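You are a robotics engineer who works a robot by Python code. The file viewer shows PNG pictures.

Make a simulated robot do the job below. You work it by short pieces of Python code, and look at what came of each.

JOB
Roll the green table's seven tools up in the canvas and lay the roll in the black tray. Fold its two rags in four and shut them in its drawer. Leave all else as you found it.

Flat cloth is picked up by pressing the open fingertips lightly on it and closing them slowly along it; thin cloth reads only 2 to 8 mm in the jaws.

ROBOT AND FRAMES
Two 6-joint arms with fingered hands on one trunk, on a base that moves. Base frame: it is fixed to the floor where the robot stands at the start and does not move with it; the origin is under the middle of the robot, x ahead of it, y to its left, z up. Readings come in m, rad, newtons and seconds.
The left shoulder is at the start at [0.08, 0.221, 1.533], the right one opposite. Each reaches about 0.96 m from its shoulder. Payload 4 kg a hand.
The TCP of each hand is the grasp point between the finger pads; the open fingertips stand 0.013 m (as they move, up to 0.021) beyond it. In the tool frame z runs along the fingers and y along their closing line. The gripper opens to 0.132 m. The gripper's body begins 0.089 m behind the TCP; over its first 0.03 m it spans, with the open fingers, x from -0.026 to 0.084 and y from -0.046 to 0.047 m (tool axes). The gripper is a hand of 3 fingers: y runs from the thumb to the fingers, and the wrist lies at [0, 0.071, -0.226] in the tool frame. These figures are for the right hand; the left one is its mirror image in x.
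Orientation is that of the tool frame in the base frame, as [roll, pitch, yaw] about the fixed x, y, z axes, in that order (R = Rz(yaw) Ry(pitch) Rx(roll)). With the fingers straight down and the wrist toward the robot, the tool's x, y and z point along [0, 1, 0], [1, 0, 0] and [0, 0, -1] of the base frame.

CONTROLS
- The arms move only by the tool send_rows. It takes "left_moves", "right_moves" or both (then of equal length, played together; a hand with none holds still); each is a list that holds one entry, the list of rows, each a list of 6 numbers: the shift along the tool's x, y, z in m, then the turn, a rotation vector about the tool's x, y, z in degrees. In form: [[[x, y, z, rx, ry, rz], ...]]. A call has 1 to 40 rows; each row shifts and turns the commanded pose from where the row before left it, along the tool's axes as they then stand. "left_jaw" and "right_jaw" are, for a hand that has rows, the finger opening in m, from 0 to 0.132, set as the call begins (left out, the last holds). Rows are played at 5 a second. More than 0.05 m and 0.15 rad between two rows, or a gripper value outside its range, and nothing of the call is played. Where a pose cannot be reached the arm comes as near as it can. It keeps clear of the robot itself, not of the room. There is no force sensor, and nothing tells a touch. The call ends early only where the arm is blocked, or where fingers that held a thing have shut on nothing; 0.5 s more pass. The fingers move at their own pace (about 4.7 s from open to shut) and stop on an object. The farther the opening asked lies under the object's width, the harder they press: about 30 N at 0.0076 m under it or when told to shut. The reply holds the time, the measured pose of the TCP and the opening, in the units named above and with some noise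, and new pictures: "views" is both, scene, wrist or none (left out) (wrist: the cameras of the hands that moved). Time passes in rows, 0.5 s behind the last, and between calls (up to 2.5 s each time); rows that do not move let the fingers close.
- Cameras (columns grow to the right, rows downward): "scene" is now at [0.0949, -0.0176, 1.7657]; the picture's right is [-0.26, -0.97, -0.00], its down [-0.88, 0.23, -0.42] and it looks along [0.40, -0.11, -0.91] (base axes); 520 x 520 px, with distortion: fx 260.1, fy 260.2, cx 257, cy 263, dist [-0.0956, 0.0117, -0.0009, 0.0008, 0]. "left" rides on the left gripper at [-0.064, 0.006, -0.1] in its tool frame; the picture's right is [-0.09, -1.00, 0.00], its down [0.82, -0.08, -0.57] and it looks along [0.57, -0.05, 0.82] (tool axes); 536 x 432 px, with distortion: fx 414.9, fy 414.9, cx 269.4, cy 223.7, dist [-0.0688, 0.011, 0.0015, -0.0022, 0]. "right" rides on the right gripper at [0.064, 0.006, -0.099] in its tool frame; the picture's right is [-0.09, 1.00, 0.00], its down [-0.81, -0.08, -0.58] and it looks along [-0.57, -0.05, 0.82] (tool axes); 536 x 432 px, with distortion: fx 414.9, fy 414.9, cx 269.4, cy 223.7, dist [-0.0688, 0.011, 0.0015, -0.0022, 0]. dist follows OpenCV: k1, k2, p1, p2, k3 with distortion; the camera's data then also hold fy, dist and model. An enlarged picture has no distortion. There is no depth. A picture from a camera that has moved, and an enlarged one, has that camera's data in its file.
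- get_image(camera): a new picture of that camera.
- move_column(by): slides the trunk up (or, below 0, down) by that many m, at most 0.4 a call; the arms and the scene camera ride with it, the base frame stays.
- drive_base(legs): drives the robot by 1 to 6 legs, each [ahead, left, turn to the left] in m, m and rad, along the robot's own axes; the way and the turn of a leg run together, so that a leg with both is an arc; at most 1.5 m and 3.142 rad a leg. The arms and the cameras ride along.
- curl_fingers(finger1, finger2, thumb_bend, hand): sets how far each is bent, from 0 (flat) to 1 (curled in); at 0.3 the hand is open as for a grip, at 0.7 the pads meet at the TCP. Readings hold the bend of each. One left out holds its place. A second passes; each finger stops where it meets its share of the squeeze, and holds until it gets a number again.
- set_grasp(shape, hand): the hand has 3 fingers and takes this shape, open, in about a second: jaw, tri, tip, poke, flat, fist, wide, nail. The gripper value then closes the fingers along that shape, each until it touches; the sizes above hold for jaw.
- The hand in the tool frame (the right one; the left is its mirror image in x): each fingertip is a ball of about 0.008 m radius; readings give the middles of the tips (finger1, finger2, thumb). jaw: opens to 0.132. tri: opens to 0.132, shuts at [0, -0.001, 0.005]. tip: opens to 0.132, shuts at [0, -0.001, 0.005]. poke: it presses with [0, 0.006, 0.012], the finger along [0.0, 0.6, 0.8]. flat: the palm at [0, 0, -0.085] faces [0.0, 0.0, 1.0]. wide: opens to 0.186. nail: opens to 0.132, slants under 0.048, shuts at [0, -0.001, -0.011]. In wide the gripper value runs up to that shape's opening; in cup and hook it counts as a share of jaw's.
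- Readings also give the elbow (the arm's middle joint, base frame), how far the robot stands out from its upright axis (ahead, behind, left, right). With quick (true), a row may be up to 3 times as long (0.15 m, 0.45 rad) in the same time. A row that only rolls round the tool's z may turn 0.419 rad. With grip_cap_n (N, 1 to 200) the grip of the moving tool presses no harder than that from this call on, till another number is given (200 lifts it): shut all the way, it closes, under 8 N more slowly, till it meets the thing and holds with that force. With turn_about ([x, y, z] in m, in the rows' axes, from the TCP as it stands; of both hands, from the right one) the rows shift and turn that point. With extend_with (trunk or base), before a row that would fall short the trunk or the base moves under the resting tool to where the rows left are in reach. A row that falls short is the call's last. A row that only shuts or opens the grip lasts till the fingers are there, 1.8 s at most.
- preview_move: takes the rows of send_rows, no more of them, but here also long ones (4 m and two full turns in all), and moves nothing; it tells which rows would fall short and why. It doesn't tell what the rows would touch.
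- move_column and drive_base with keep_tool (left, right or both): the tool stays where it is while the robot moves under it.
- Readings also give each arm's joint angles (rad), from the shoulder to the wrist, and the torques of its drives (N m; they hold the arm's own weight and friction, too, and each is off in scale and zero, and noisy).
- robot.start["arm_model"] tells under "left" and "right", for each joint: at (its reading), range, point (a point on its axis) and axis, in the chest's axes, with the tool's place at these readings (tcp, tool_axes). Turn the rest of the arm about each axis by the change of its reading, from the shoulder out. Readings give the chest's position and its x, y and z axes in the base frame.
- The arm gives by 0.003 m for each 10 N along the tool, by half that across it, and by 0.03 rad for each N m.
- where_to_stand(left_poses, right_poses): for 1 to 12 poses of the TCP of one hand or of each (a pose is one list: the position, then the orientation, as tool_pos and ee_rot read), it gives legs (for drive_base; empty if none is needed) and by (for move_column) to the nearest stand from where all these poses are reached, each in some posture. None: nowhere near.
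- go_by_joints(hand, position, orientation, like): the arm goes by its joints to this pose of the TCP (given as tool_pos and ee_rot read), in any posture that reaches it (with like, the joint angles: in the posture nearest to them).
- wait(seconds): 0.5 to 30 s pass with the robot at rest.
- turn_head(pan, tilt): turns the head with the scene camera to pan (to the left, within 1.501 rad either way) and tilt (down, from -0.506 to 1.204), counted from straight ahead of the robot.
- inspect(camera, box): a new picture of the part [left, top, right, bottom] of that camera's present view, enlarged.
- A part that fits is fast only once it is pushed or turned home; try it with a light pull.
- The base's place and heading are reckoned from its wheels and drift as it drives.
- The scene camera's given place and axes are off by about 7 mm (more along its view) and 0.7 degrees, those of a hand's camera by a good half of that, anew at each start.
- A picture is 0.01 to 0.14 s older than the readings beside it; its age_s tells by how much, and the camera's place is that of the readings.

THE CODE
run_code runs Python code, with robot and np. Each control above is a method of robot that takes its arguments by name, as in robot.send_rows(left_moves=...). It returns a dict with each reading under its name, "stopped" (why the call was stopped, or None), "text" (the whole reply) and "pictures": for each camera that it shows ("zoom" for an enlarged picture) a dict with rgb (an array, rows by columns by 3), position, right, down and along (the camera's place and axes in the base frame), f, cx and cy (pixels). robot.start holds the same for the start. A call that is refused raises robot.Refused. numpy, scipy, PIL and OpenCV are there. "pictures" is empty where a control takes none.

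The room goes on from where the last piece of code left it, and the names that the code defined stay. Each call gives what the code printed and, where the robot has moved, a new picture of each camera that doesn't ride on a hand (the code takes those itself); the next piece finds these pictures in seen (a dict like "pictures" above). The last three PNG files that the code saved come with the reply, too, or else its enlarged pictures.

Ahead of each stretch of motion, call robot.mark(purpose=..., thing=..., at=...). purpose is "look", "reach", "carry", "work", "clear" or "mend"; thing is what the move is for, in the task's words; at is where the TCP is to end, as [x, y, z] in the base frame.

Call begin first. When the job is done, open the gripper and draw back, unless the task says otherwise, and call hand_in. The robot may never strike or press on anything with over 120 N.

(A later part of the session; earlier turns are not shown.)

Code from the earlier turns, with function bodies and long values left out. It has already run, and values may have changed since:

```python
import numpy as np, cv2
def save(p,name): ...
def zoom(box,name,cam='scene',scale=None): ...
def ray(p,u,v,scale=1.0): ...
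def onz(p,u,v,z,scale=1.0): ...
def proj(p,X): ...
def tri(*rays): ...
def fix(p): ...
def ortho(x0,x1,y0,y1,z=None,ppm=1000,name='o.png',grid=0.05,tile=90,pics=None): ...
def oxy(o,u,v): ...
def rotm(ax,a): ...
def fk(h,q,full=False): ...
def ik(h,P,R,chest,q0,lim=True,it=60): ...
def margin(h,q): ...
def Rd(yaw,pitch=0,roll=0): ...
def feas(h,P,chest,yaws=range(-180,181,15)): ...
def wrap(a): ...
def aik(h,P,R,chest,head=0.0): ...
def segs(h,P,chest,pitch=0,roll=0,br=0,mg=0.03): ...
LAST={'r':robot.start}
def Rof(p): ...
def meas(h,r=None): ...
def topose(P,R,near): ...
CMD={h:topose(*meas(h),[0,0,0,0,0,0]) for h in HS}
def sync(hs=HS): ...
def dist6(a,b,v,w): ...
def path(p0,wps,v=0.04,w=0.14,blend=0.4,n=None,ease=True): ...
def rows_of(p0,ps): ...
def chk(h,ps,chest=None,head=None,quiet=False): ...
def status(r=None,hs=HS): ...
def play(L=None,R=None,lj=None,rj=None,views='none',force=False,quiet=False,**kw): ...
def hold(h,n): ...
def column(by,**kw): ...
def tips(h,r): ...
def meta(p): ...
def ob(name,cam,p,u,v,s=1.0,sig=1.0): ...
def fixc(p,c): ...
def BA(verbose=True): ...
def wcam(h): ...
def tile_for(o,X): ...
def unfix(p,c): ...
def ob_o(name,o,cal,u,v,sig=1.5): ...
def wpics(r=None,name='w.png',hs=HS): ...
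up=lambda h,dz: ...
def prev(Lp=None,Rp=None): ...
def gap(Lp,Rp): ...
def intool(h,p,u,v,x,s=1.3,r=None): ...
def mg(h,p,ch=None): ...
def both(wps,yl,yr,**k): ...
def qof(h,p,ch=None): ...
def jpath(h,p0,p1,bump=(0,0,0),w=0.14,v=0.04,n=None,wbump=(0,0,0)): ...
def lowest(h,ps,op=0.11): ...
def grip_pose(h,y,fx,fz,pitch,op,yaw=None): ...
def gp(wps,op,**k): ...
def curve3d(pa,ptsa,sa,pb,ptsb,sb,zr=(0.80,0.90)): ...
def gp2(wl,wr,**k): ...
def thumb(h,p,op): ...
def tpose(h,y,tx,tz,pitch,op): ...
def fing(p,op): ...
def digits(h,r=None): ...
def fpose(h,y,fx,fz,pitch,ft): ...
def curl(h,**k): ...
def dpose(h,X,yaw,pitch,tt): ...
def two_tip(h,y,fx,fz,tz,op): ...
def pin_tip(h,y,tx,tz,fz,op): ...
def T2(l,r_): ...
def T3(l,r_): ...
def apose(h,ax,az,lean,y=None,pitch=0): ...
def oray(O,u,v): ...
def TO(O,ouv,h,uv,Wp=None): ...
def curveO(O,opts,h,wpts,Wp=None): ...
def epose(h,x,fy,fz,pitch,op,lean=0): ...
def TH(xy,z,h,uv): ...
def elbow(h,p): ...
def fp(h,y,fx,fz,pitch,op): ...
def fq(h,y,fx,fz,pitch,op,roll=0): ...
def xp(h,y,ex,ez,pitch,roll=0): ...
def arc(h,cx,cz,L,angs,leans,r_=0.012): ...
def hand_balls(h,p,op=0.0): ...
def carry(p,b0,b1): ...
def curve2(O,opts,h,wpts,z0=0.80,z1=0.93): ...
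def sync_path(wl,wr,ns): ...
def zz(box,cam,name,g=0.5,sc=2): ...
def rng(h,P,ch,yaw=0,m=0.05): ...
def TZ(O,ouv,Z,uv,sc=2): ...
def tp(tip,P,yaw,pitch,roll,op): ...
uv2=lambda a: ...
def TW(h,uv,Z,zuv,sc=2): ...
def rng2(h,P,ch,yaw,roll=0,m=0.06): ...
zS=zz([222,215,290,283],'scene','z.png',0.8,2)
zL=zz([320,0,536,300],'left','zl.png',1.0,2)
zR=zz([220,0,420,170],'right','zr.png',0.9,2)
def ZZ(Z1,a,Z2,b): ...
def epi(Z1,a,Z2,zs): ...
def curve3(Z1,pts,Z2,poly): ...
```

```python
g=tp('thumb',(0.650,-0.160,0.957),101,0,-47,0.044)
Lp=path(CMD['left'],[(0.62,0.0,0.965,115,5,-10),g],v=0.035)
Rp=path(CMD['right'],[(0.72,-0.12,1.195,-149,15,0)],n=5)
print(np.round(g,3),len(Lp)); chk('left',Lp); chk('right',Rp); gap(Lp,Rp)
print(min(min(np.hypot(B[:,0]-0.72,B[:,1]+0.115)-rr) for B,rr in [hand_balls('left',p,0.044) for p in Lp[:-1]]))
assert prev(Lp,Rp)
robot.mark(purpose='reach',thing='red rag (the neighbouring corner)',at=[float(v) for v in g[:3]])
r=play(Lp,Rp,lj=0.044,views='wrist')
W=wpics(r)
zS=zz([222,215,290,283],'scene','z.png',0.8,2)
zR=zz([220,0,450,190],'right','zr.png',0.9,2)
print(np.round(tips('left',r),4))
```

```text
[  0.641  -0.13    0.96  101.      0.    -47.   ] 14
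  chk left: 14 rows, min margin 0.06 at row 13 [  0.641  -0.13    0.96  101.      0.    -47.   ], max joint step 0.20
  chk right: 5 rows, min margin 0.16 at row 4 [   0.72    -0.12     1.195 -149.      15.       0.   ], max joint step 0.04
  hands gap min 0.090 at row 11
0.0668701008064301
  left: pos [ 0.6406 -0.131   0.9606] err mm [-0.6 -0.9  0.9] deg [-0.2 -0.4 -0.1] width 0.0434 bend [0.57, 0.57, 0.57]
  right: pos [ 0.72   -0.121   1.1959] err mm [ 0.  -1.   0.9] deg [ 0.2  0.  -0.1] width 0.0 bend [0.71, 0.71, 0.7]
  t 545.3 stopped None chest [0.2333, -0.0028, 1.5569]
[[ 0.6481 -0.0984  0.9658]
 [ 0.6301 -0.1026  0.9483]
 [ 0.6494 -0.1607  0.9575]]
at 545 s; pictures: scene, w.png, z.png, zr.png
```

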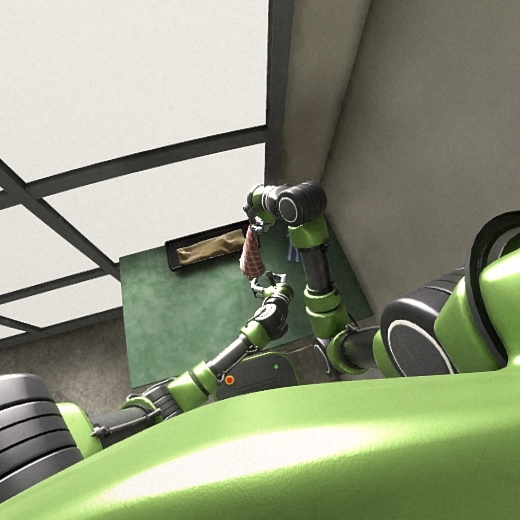

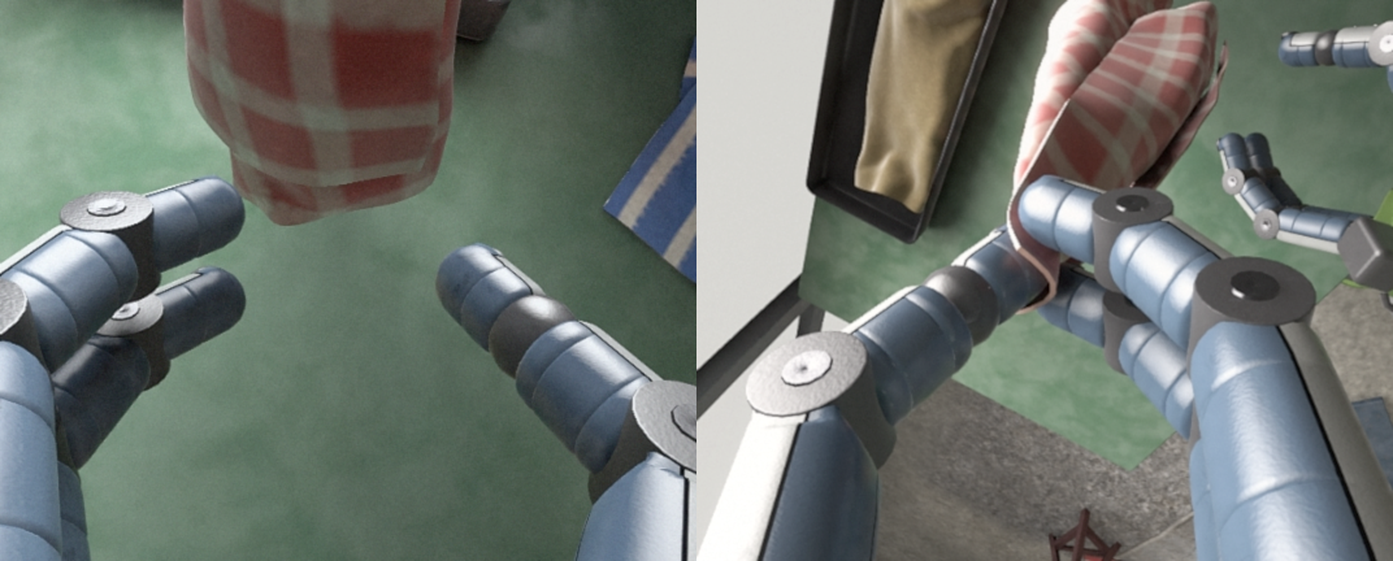

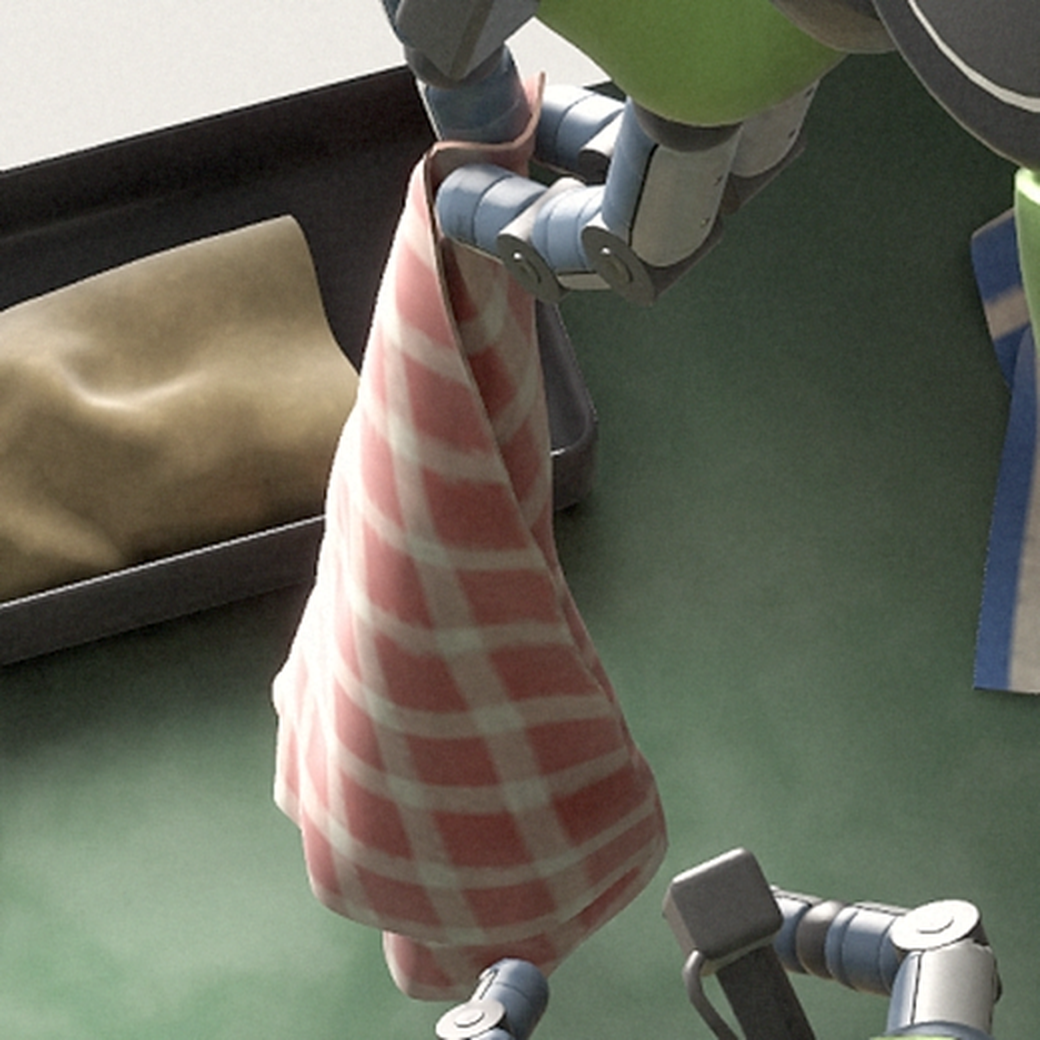

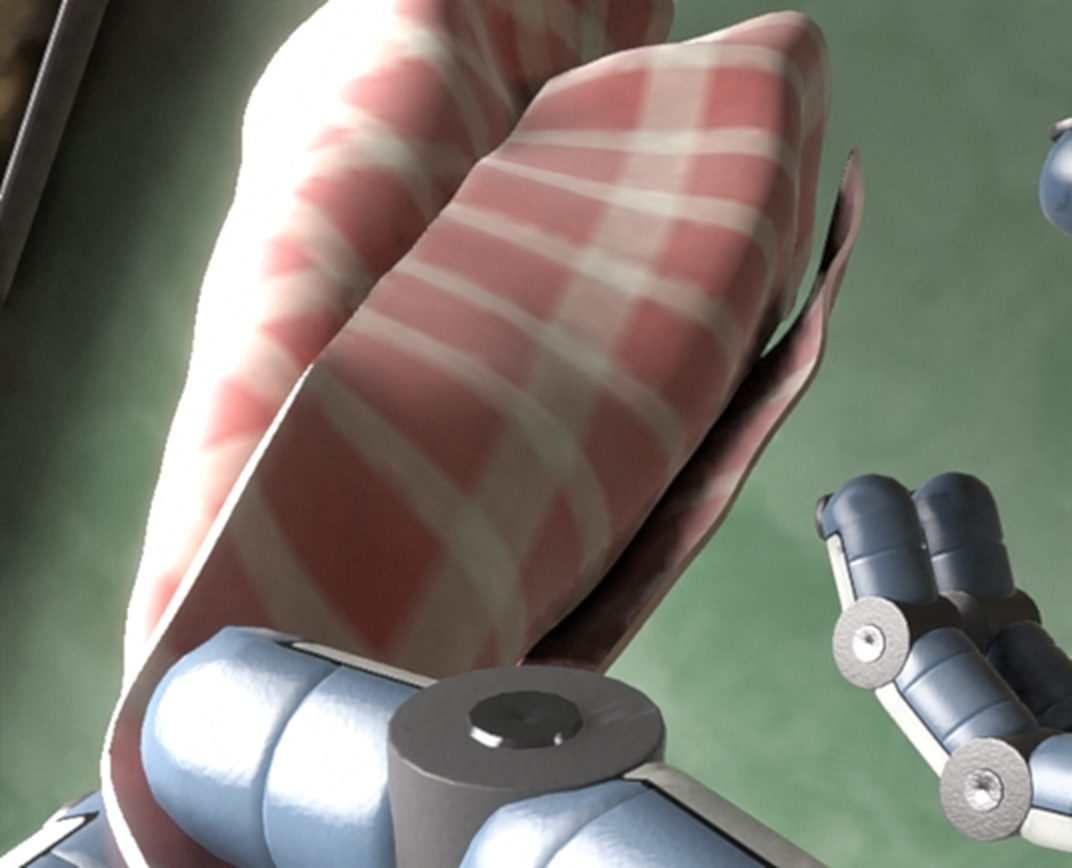

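```python
zL=zz([240,40,400,200],'left','zl.png',0.6,2)
print(ZZ(zR,(854,150),zS,(662,848)))
for a in [(854,150),(862,215),(828,80),(815,200),(795,290)]:
    print(a,[np.round(onz(zR,a[0],a[1],z,2),4) for z in (0.937,0.955)])
print([np.round(proj(zL,np.array([[0.6823,-0.1442,0.937]]))[0]*2)])
```

```text
(array([ 0.6818, -0.1432,  0.9428]), array([0.0007, 0.0007]))
(854, 150) [array([ 0.6814, -0.1417,  0.937 ]), array([ 0.6836, -0.1444,  0.955 ])]
(862, 215) [array([ 0.6739, -0.1338,  0.937 ]), array([ 0.6765, -0.1369,  0.955 ])]
(828, 80) [array([ 0.6918, -0.1485,  0.937 ]), array([ 0.6935, -0.1509,  0.955 ])]
(815, 200) [array([ 0.6823, -0.132 ,  0.937 ]), array([ 0.6844, -0.1352,  0.955 ])]
(795, 290) [array([ 0.6762, -0.1179,  0.937 ]), array([ 0.6787, -0.1218,  0.955 ])]
[array([543., 505.])]
at 545 s; pictures: zl.png
```

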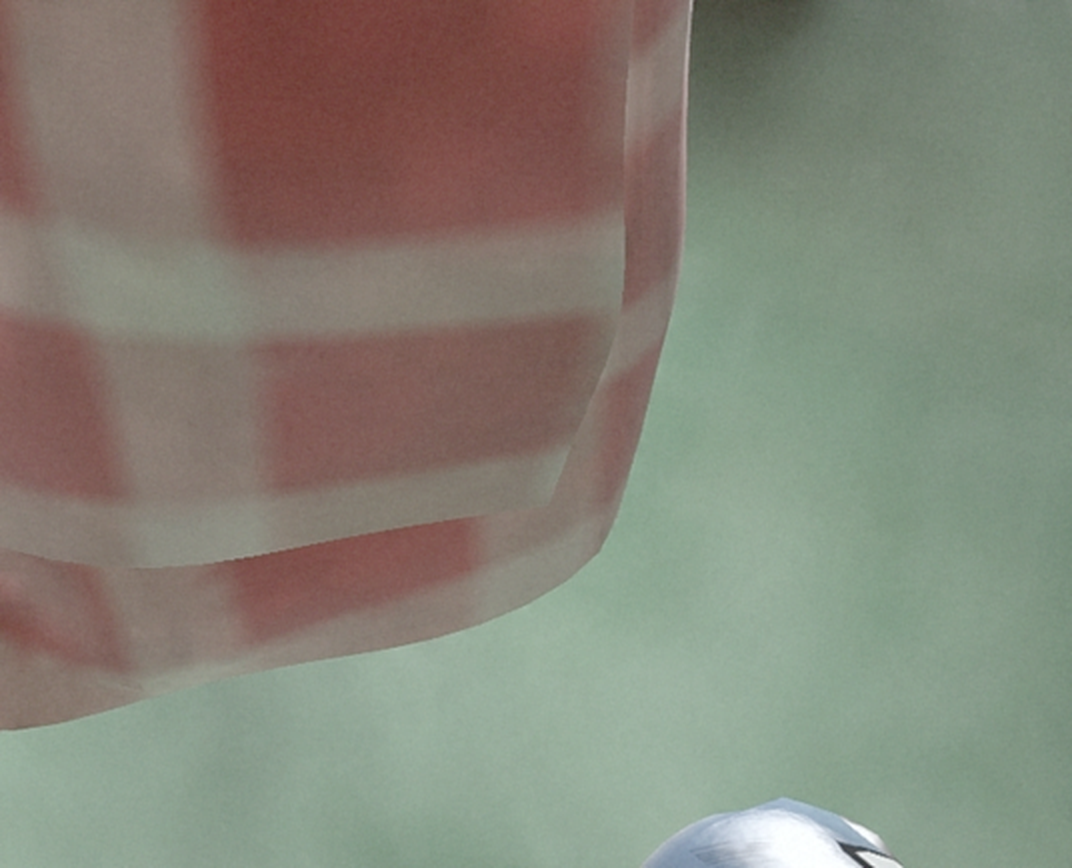

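```python
g=tp('thumb',(0.694,-0.157,0.953),102,0,-45,0.044)
Lp=path(CMD['left'],[g],v=0.010)
chk('left',Lp); assert prev(Lp,None)
r=play(Lp,None,views='wrist')
zL=zz([120,20,440,280],'left','zl.png',0.7,2)
zR=zz([220,0,450,190],'right','zr.png',0.9,2)
print(np.round(tips('left',r),4))
```

```text
chk left: 6 rows, min margin 0.08 at row 0 [  0.646  -0.13    0.959 101.1     0.    -46.8  ], max joint step 0.03
  left: pos [ 0.685  -0.1277  0.9571] err mm [ 0.2 -0.4  1.3] deg [-0.4 -0.4 -0.2] width 0.0434 bend [0.57, 0.57, 0.57]
  t 546.9 stopped None chest [0.2336, -0.0027, 1.5569]
[[ 0.6921 -0.0949  0.9617]
 [ 0.6737 -0.0996  0.9449]
 [ 0.6942 -0.1573  0.9541]]
at 548 s; pictures: scene, zl.png, zr.png
```

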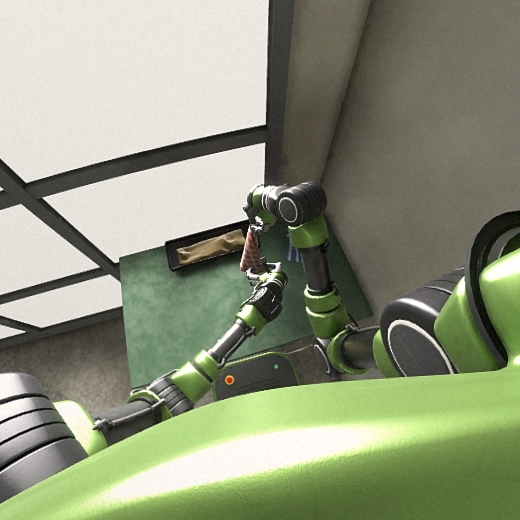

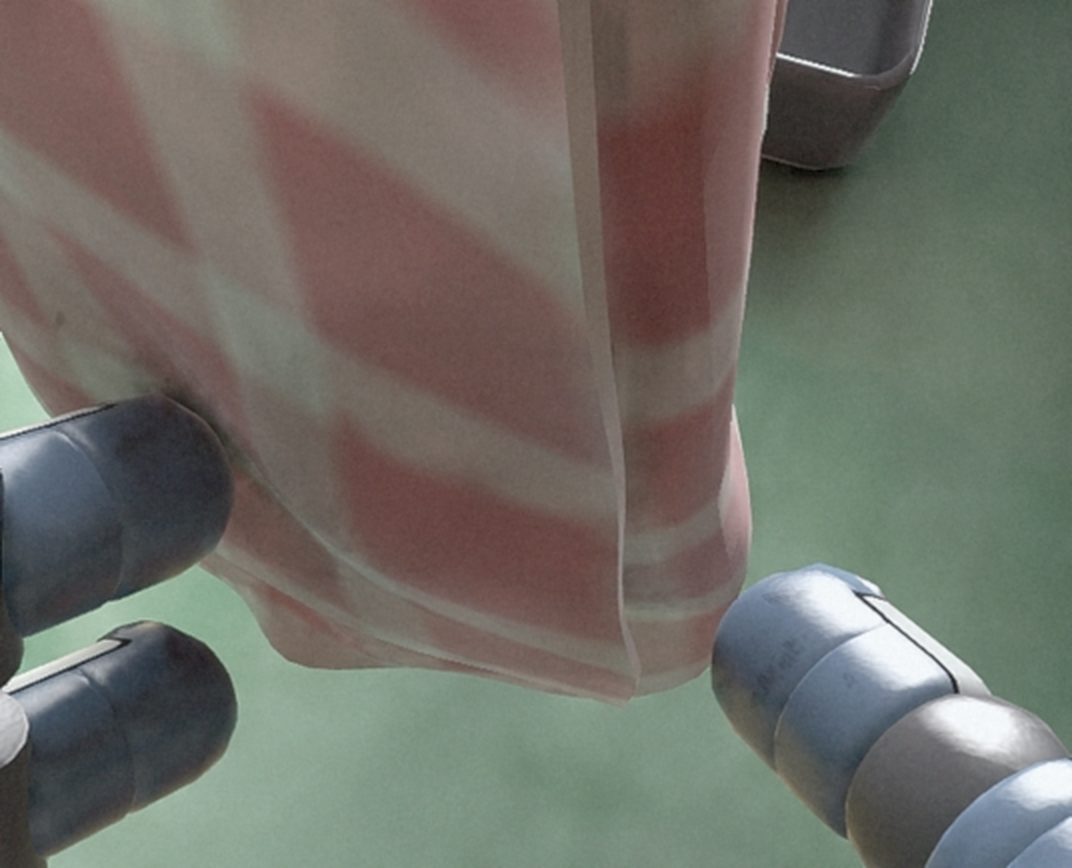

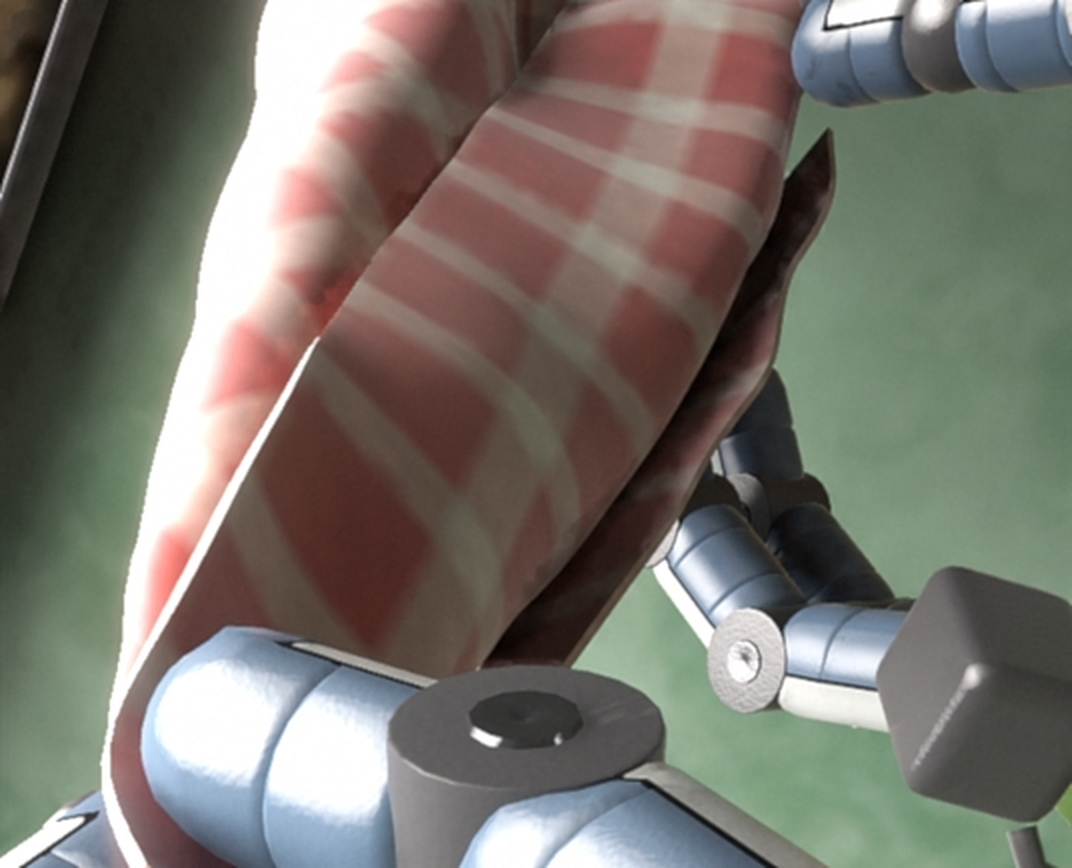

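```python
print(ZZ(zR,(830,130),zL,(632,697)))
_=curve3(zL,[(637,675),(622,620),(620,500),(610,380),(595,200)],zR,[(830,130),(833,195),(795,260),(778,340),(765,375),(720,430),(660,540),(570,665)])
for a in [(797,100),(785,170),(765,240)]: print(a,np.round(onz(zR,a[0],a[1],0.954,2),4))
print(np.round(onz(zL,742,590,0.954,2),4),np.round(onz(zL,700,610,0.954,2),4),np.round(onz(zL,400,600,0.954,2),4),np.round(onz(zL,300,530,0.954,2),4))
print(np.round(proj(zR,tips('left',r))*2))
```

```text
(array([ 0.6875, -0.1436,  0.9446]), array([0.0003, 0.0003]))
(637, 675) [ 0.6863 -0.142   0.9588] 0.0 [831. 160.]
(622, 620) [ 0.6853 -0.1373  0.9796] 0.0 [818. 220.]
(620, 500) [ 0.6867 -0.1332  1.0004] 0.0 [792. 275.]
(610, 380) [ 0.6859 -0.13    1.0175] 0.0 [780. 329.]
(595, 200) [ 0.6861 -0.1271  1.0313] 0.0 [764. 376.]
(797, 100) [ 0.6959 -0.1459  0.954 ]
(785, 170) [ 0.6914 -0.1364  0.954 ]
(765, 240) [ 0.6877 -0.1257  0.954 ]
[ 0.6981 -0.1502  0.954 ] [ 0.6951 -0.1468  0.954 ] [ 0.688  -0.1196  0.954 ] [ 0.6918 -0.1089  0.954 ]
[[638. 397.]
 [745. 397.]
 [850.  36.]]
at 548 s; pictures: none, as the robot has not moved
```

```python
g0=CMD['left'].copy()
Lp=path(g0,[g0+[0.001,0.012,0.002,0,0,0]],v=0.005)
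r=play(Lp,None,quiet=True)
g1=CMD['left'].copy()
Lp=[g1+np.array([-0.008,0.003,0,0,0,0])*min(1,(i+1)/7) for i in range(9)]
r=play(Lp,None,lj=0.0,grip_cap_n=12,views='wrist')
zL=zz([120,20,440,280],'left','zl.png',0.7,2)
zR=zz([220,0,450,190],'right','zr.png',0.9,2)
print(np.round(tips('left',r),4))
```

```text
left: pos [ 0.678  -0.1126  0.9592] err mm [ 0.2 -0.3  1.4] deg [-0.4 -0.4 -0.2] width 0.0 bend [0.71, 0.71, 0.7]
  t 551.4 stopped None chest [0.2334, -0.0026, 1.5569]
[[ 0.6891 -0.1047  0.9629]
 [ 0.6737 -0.1086  0.9459]
 [ 0.6844 -0.1229  0.9559]]
at 552 s; pictures: scene, zl.png, zr.png
```

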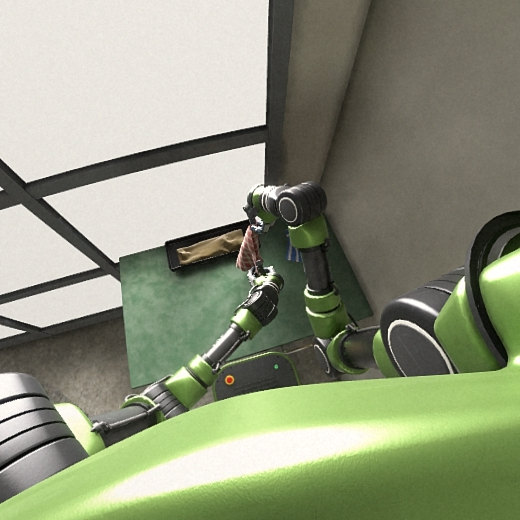

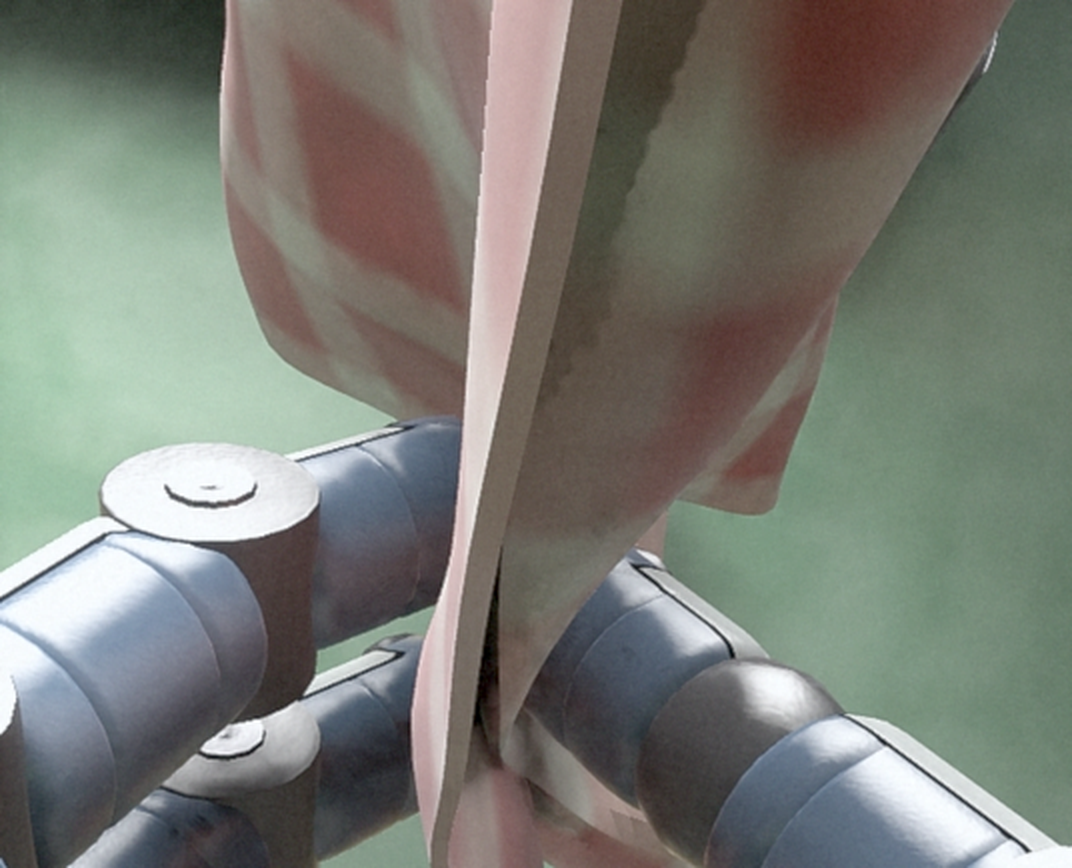

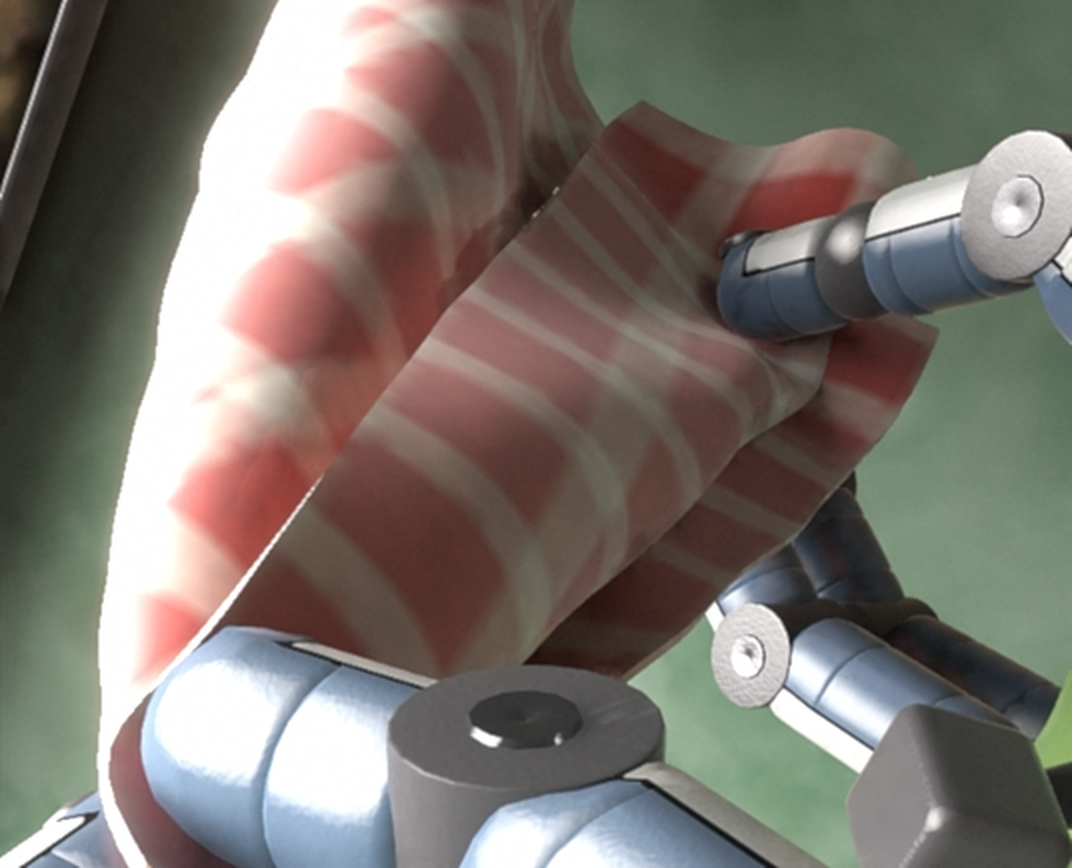

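```python
W=wpics()
zL=zz([130,150,400,432],'left','zl.png',0.7,2)
P_,R_=meas('left')
for n,a,z in [('A',(938,328),0.945),('Aedge',(880,437),0.975),('Dfold',(828,345),0.955),('Dfold up',(815,395),0.975),('D bottom',(905,150),0.92),('D',(642,101),0.93)]:
    X=onz(zR,a[0],a[1],z,2); print(n,np.round(X,4),'tool',np.round((X-P_)@R_,4),np.round(proj(zL,X[None])[0]*2))
```

```text
A [ 0.6526 -0.1262  0.945 ] tool [ 0.0296 -0.008  -0.0097] [581. 486.]
Aedge [ 0.6557 -0.1135  0.975 ] tool [ 0.0042  0.0035 -0.0268] [478. 417.]
Dfold [ 0.6685 -0.1169  0.955 ] tool [ 0.0101 -0.0022 -0.0043] [543. 304.]
Dfold up [ 0.6688 -0.1139  0.975 ] tool [-0.0047  0.0005 -0.0177] [527. 264.]
D bottom [ 0.6717 -0.1431  0.92  ] tool [ 0.0368 -0.0283  0.0189] [728. 368.]
D [ 0.7173 -0.1296  0.93  ] tool [-0.0037 -0.0244  0.0456] [729. -17.]
at 553 s; pictures: w.png, zl.png
```

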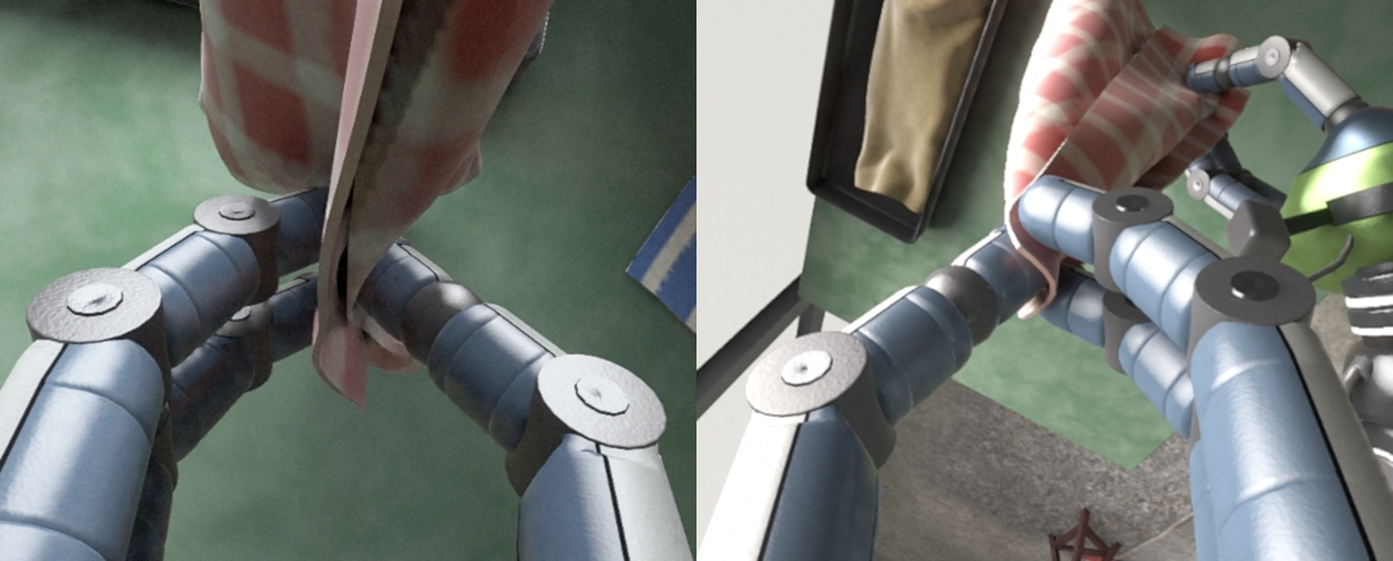

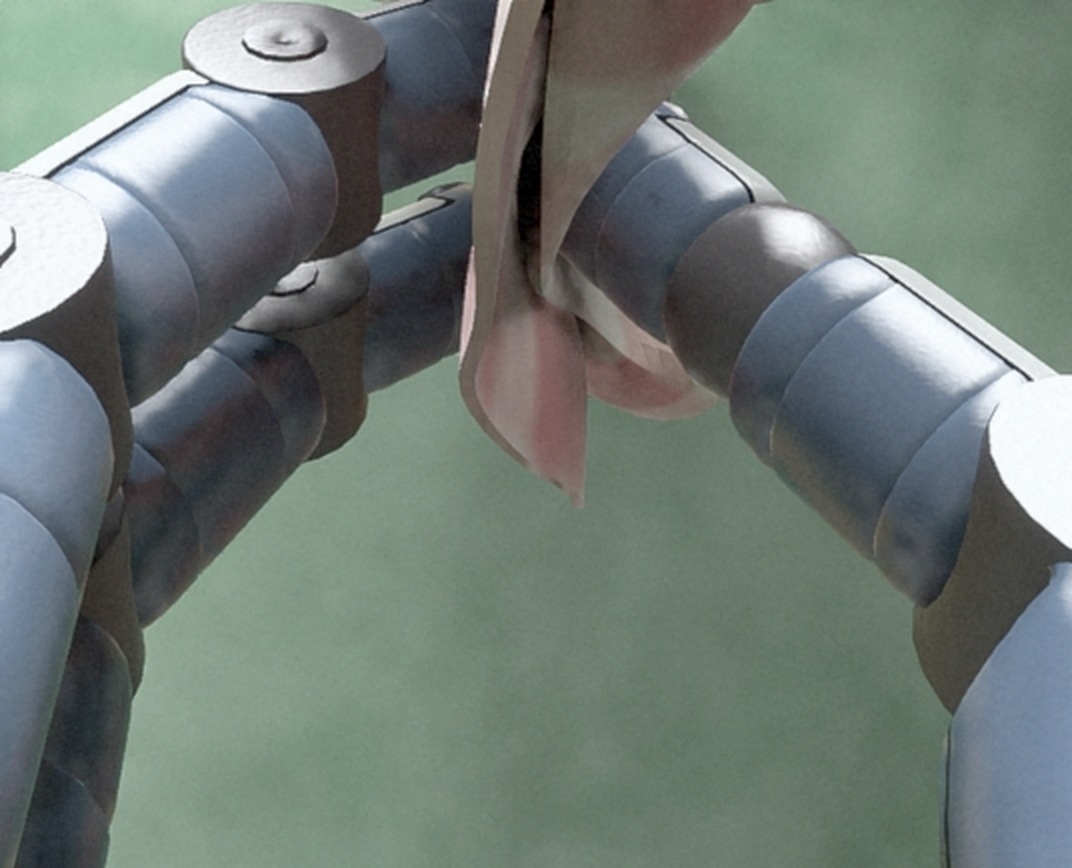

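```python
robot.mark(purpose='mend',thing='red rag (let the extra pleat slip out of the pinch)',at=[0.664,-0.107,0.978])
g0=CMD['left'].copy()
Lp=[g0+[0,0.002,0,0,0,0],g0+[0,0.004,0,0,0,0],g0+[-0.002,0.006,0.003,0,0,0],g0+[-0.006,0.006,0.009,0,0,0],g0+[-0.011,0.006,0.015,0,0,0],g0+[-0.015,0.006,0.02,0,0,0]]
assert prev(Lp,None)
r=play(Lp,None,lj=0.014,views='wrist')
zL=zz([130,120,400,400],'left','zl.png',0.7,2)
zR=zz([220,0,450,190],'right','zr.png',0.8,2)
print(np.round(tips('left',r),4))
```

```text
left: pos [ 0.6629 -0.1064  0.9787] err mm [ 0.1 -0.1  0.9] deg [-0.4 -0.4 -0.3] width 0.0161 bend [0.66, 0.66, 0.65]
  t 554.4 stopped None chest [0.2332, -0.0025, 1.5569]
[[ 0.6717 -0.0896  0.9841]
 [ 0.6548 -0.0928  0.9661]
 [ 0.6689 -0.1214  0.9759]]
at 555 s; pictures: scene, zl.png, zr.png
```

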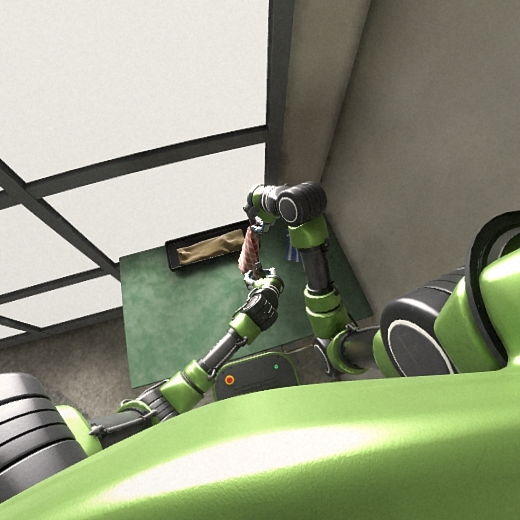

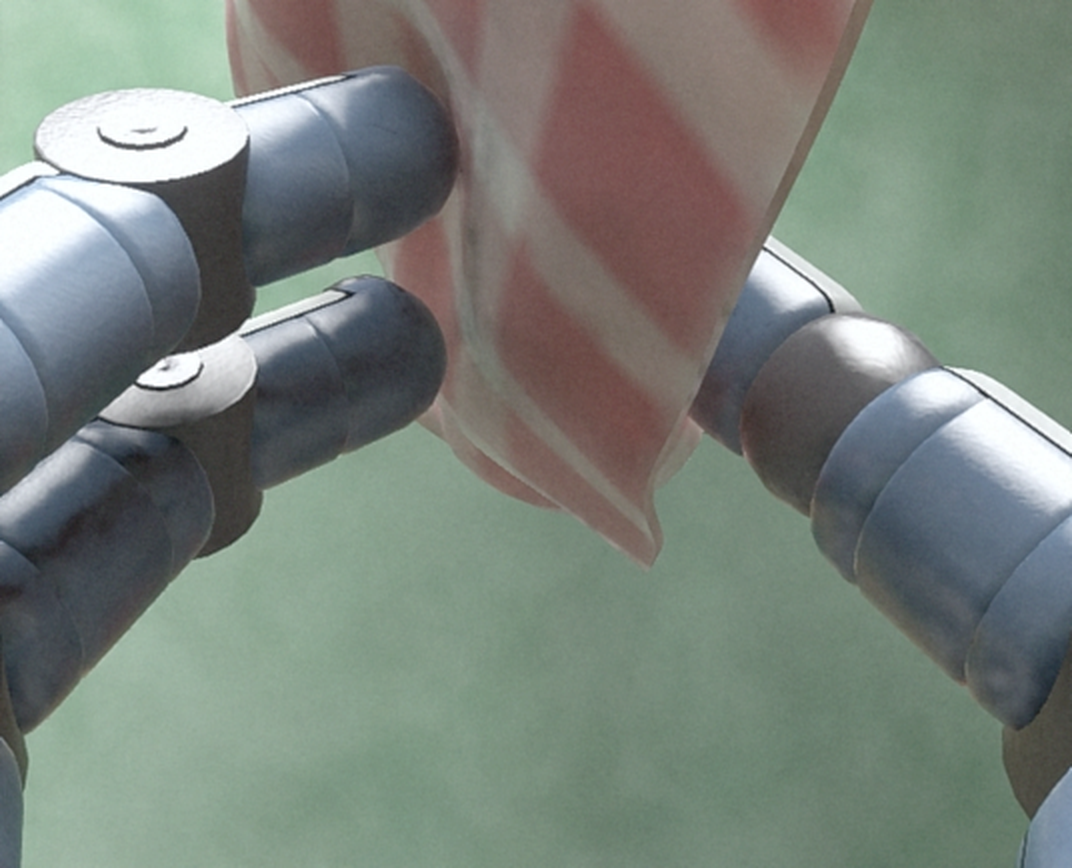

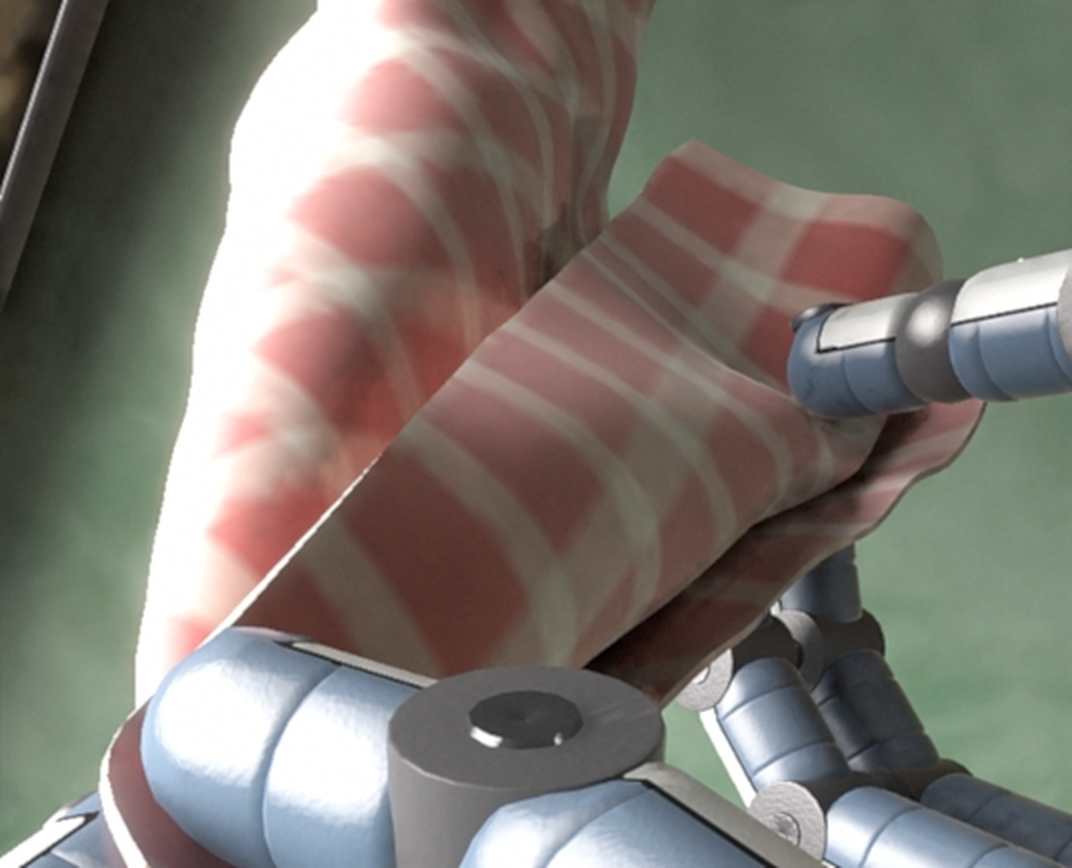

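```python
a=tp('thumb',(0.668,-0.158,0.974),102,0,-45,0.044)
b=tp('thumb',(0.660,-0.160,1.000),102,0,-45,0.044)
c=tp('thumb',(0.675,-0.156,1.025),102,0,-45,0.044)
d=tp('thumb',(0.695,-0.154,1.022),102,0,-45,0.044)
Lp=path(CMD['left'],[list(a)+[0.005],list(b)+[0.014],list(c)+[0.014],list(d)+[0.008]],blend=0.3)
chk('left',Lp); gap(Lp,hold('right',1)); assert prev(Lp,None)
r=play(Lp,None,lj=0.044,views='wrist')
zL=zz([120,20,440,280],'left','zl.png',0.7,2)
zR=zz([220,0,470,205],'right','zr.png',0.8,2)
print(np.round(tips('left',r),4))
```

```text
chk left: 12 rows, min margin 0.20 at row 4 [  0.658  -0.128   0.981 102.      0.    -45.   ], max joint step 0.05
  hands gap min 0.021 at row 11
  left: pos [ 0.6854 -0.1242  1.026 ] err mm [-0.4  0.1  1.2] deg [-0.4 -0.4 -0.2] width 0.045 bend [0.57, 0.57, 0.56]
  t 558.3 stopped None chest [0.2336, -0.0027, 1.5569]
[[ 0.6918 -0.0924  1.0308]
 [ 0.6744 -0.0959  1.013 ]
 [ 0.6947 -0.1538  1.0235]]
at 559 s; pictures: scene, zl.png, zr.png
```

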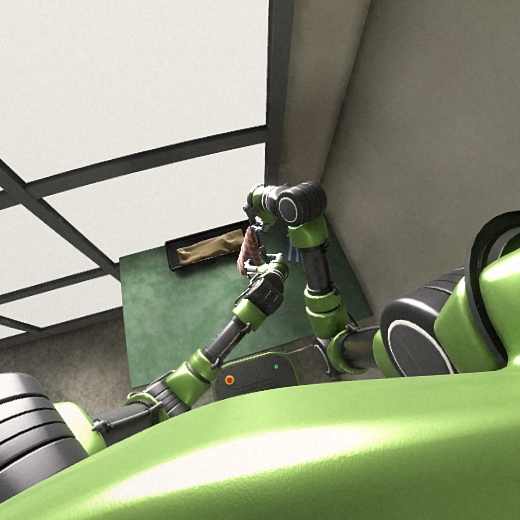

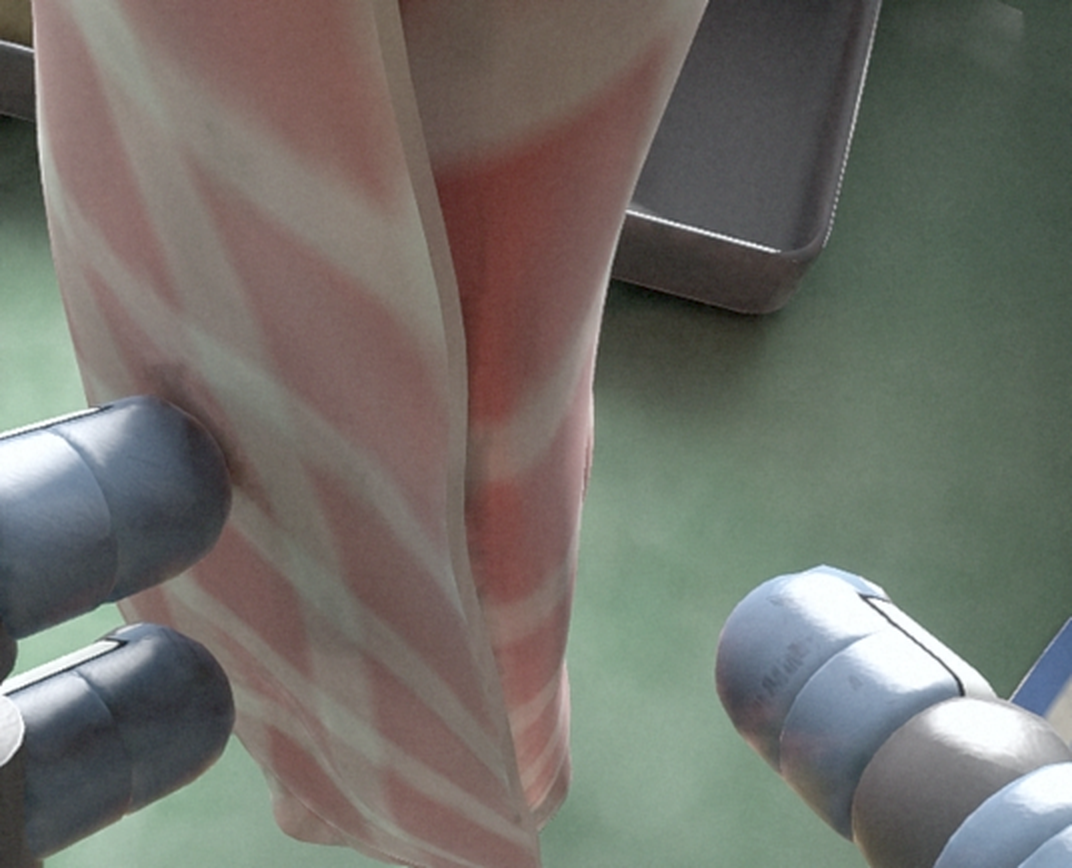

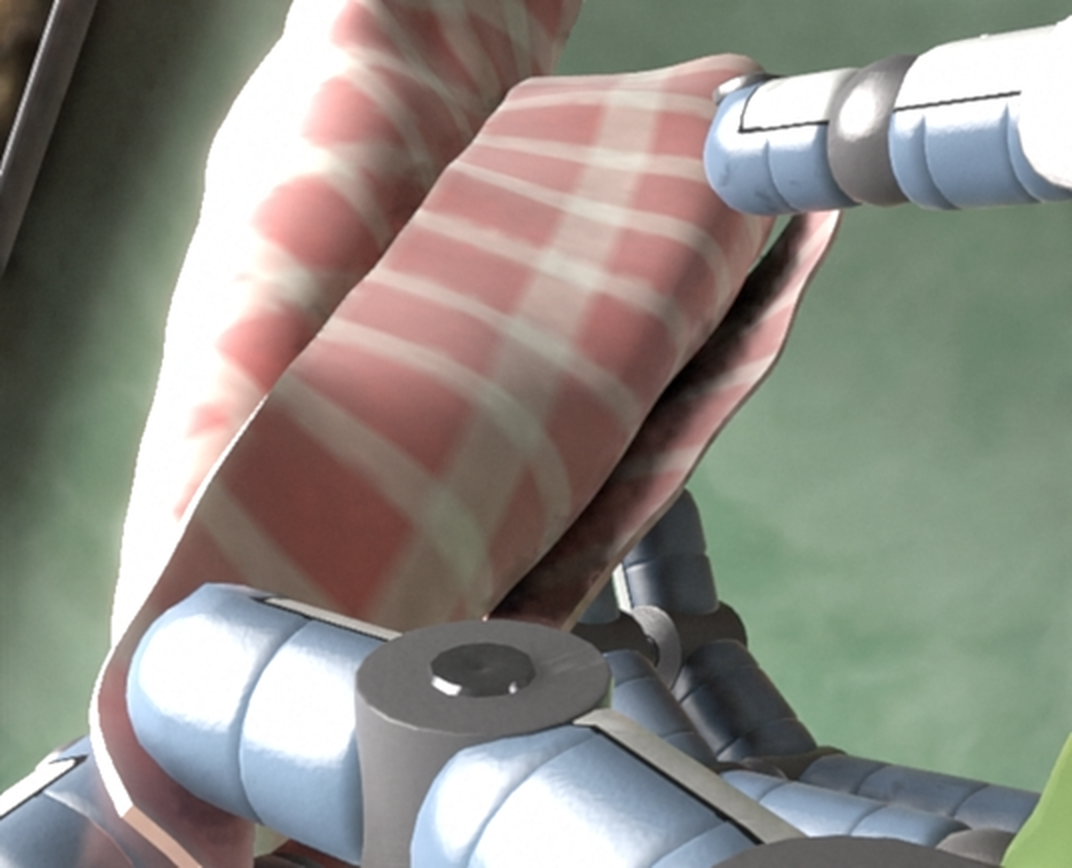

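```python
E_=curve3(zL,[(540,860),(528,800),(505,710),(485,640),(468,560),(466,400),(440,200)],zR,[(850,170),(840,215),(800,290),(785,340),(770,372),(710,445),(685,490),(625,560),(570,630)])
for a in [(760,250),(715,330),(680,375),(640,430)]: print(a,[np.round(onz(zR,a[0],a[1],z,2),4) for z in (0.97,1.0,1.02)])
print('D silhouette',[np.round(onz(zL,570,620,z,2),4) for z in (1.0,1.02)],[np.round(onz(zL,585,480,z,2),4) for z in (1.0,1.02)])
```

```text
(540, 860) [ 0.6719 -0.1386  0.9799] 0.0 [826. 242.]
(528, 800) [ 0.6749 -0.133   1.0124] 0.0 [792. 318.]
(505, 710) [ 0.6781 -0.1274  1.0402] 0.0 [750. 397.]
(485, 640) [ 0.6806 -0.1243  1.0511] 0.0 [721. 431.]
(468, 560) [ 0.6825 -0.1218  1.0634] 0.0 [696. 471.]
(466, 400) [ 0.6858 -0.1198  1.0803] 0.0 [661. 518.]
(440, 200) [ 0.6887 -0.1172  1.093 ] 0.0 [623. 562.]
(760, 250) [array([ 0.6789, -0.1303,  0.97  ]), array([ 0.6832, -0.1363,  1.    ]), array([ 0.6861, -0.1404,  1.02  ])]
(715, 330) [array([ 0.6775, -0.1152,  0.97  ]), array([ 0.6819, -0.1227,  1.    ]), array([ 0.6849, -0.1276,  1.02  ])]
(680, 375) [array([ 0.6781, -0.1055,  0.97  ]), array([ 0.6825, -0.1138,  1.    ]), array([ 0.6854, -0.1193,  1.02  ])]
(640, 430) [array([ 0.6785, -0.0932,  0.97  ]), array([ 0.6828, -0.1027,  1.    ]), array([ 0.6857, -0.109 ,  1.02  ])]
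D silhouette [array([ 0.6968, -0.1331,  1.    ]), array([ 0.6917, -0.1318,  1.02  ])] [array([ 0.7128, -0.1305,  1.    ]), array([ 0.7055, -0.1296,  1.02  ])]
at 559 s; pictures: none, as the robot has not moved
```

```python
robot.mark(purpose='reach',thing='red rag (the neighbouring corner)',at=[0.668,-0.095,0.958])
T=lambda P,op=0.044: tp('thumb',P,102,0,-45,op)
Lp=path(CMD['left'],[list(T((0.6845,-0.141,1.022)))+[0.008],list(T((0.683,-0.131,1.003)))+[0.009],list(T((0.679,-0.126,0.98)))+[0.011],list(T((0.677,-0.126,0.954)))+[0.011]],blend=0.3)
chk('left',Lp); assert prev(Lp,None)
r=play(Lp,None,views='wrist')
zL=zz([120,60,480,350],'left','zl.png',0.7,2)
zR=zz([220,0,470,205],'right','zr.png',0.8,2)
print(np.round(tips('left',r),4))
```

```text
chk left: 10 rows, min margin 0.25 at row 9 [  0.668  -0.096   0.957 102.      0.    -45.   ], max joint step 0.03
  left: pos [ 0.6678 -0.0963  0.9576] err mm [ 0.  -0.   0.8] deg [-0.4 -0.4 -0.2] width 0.045 bend [0.57, 0.57, 0.56]
  t 561.5 stopped None chest [0.2334, -0.0025, 1.5569]
[[ 0.6742 -0.0645  0.9624]
 [ 0.6568 -0.068   0.9446]
 [ 0.6771 -0.1259  0.9551]]
at 562 s; pictures: scene, zl.png, zr.png
```

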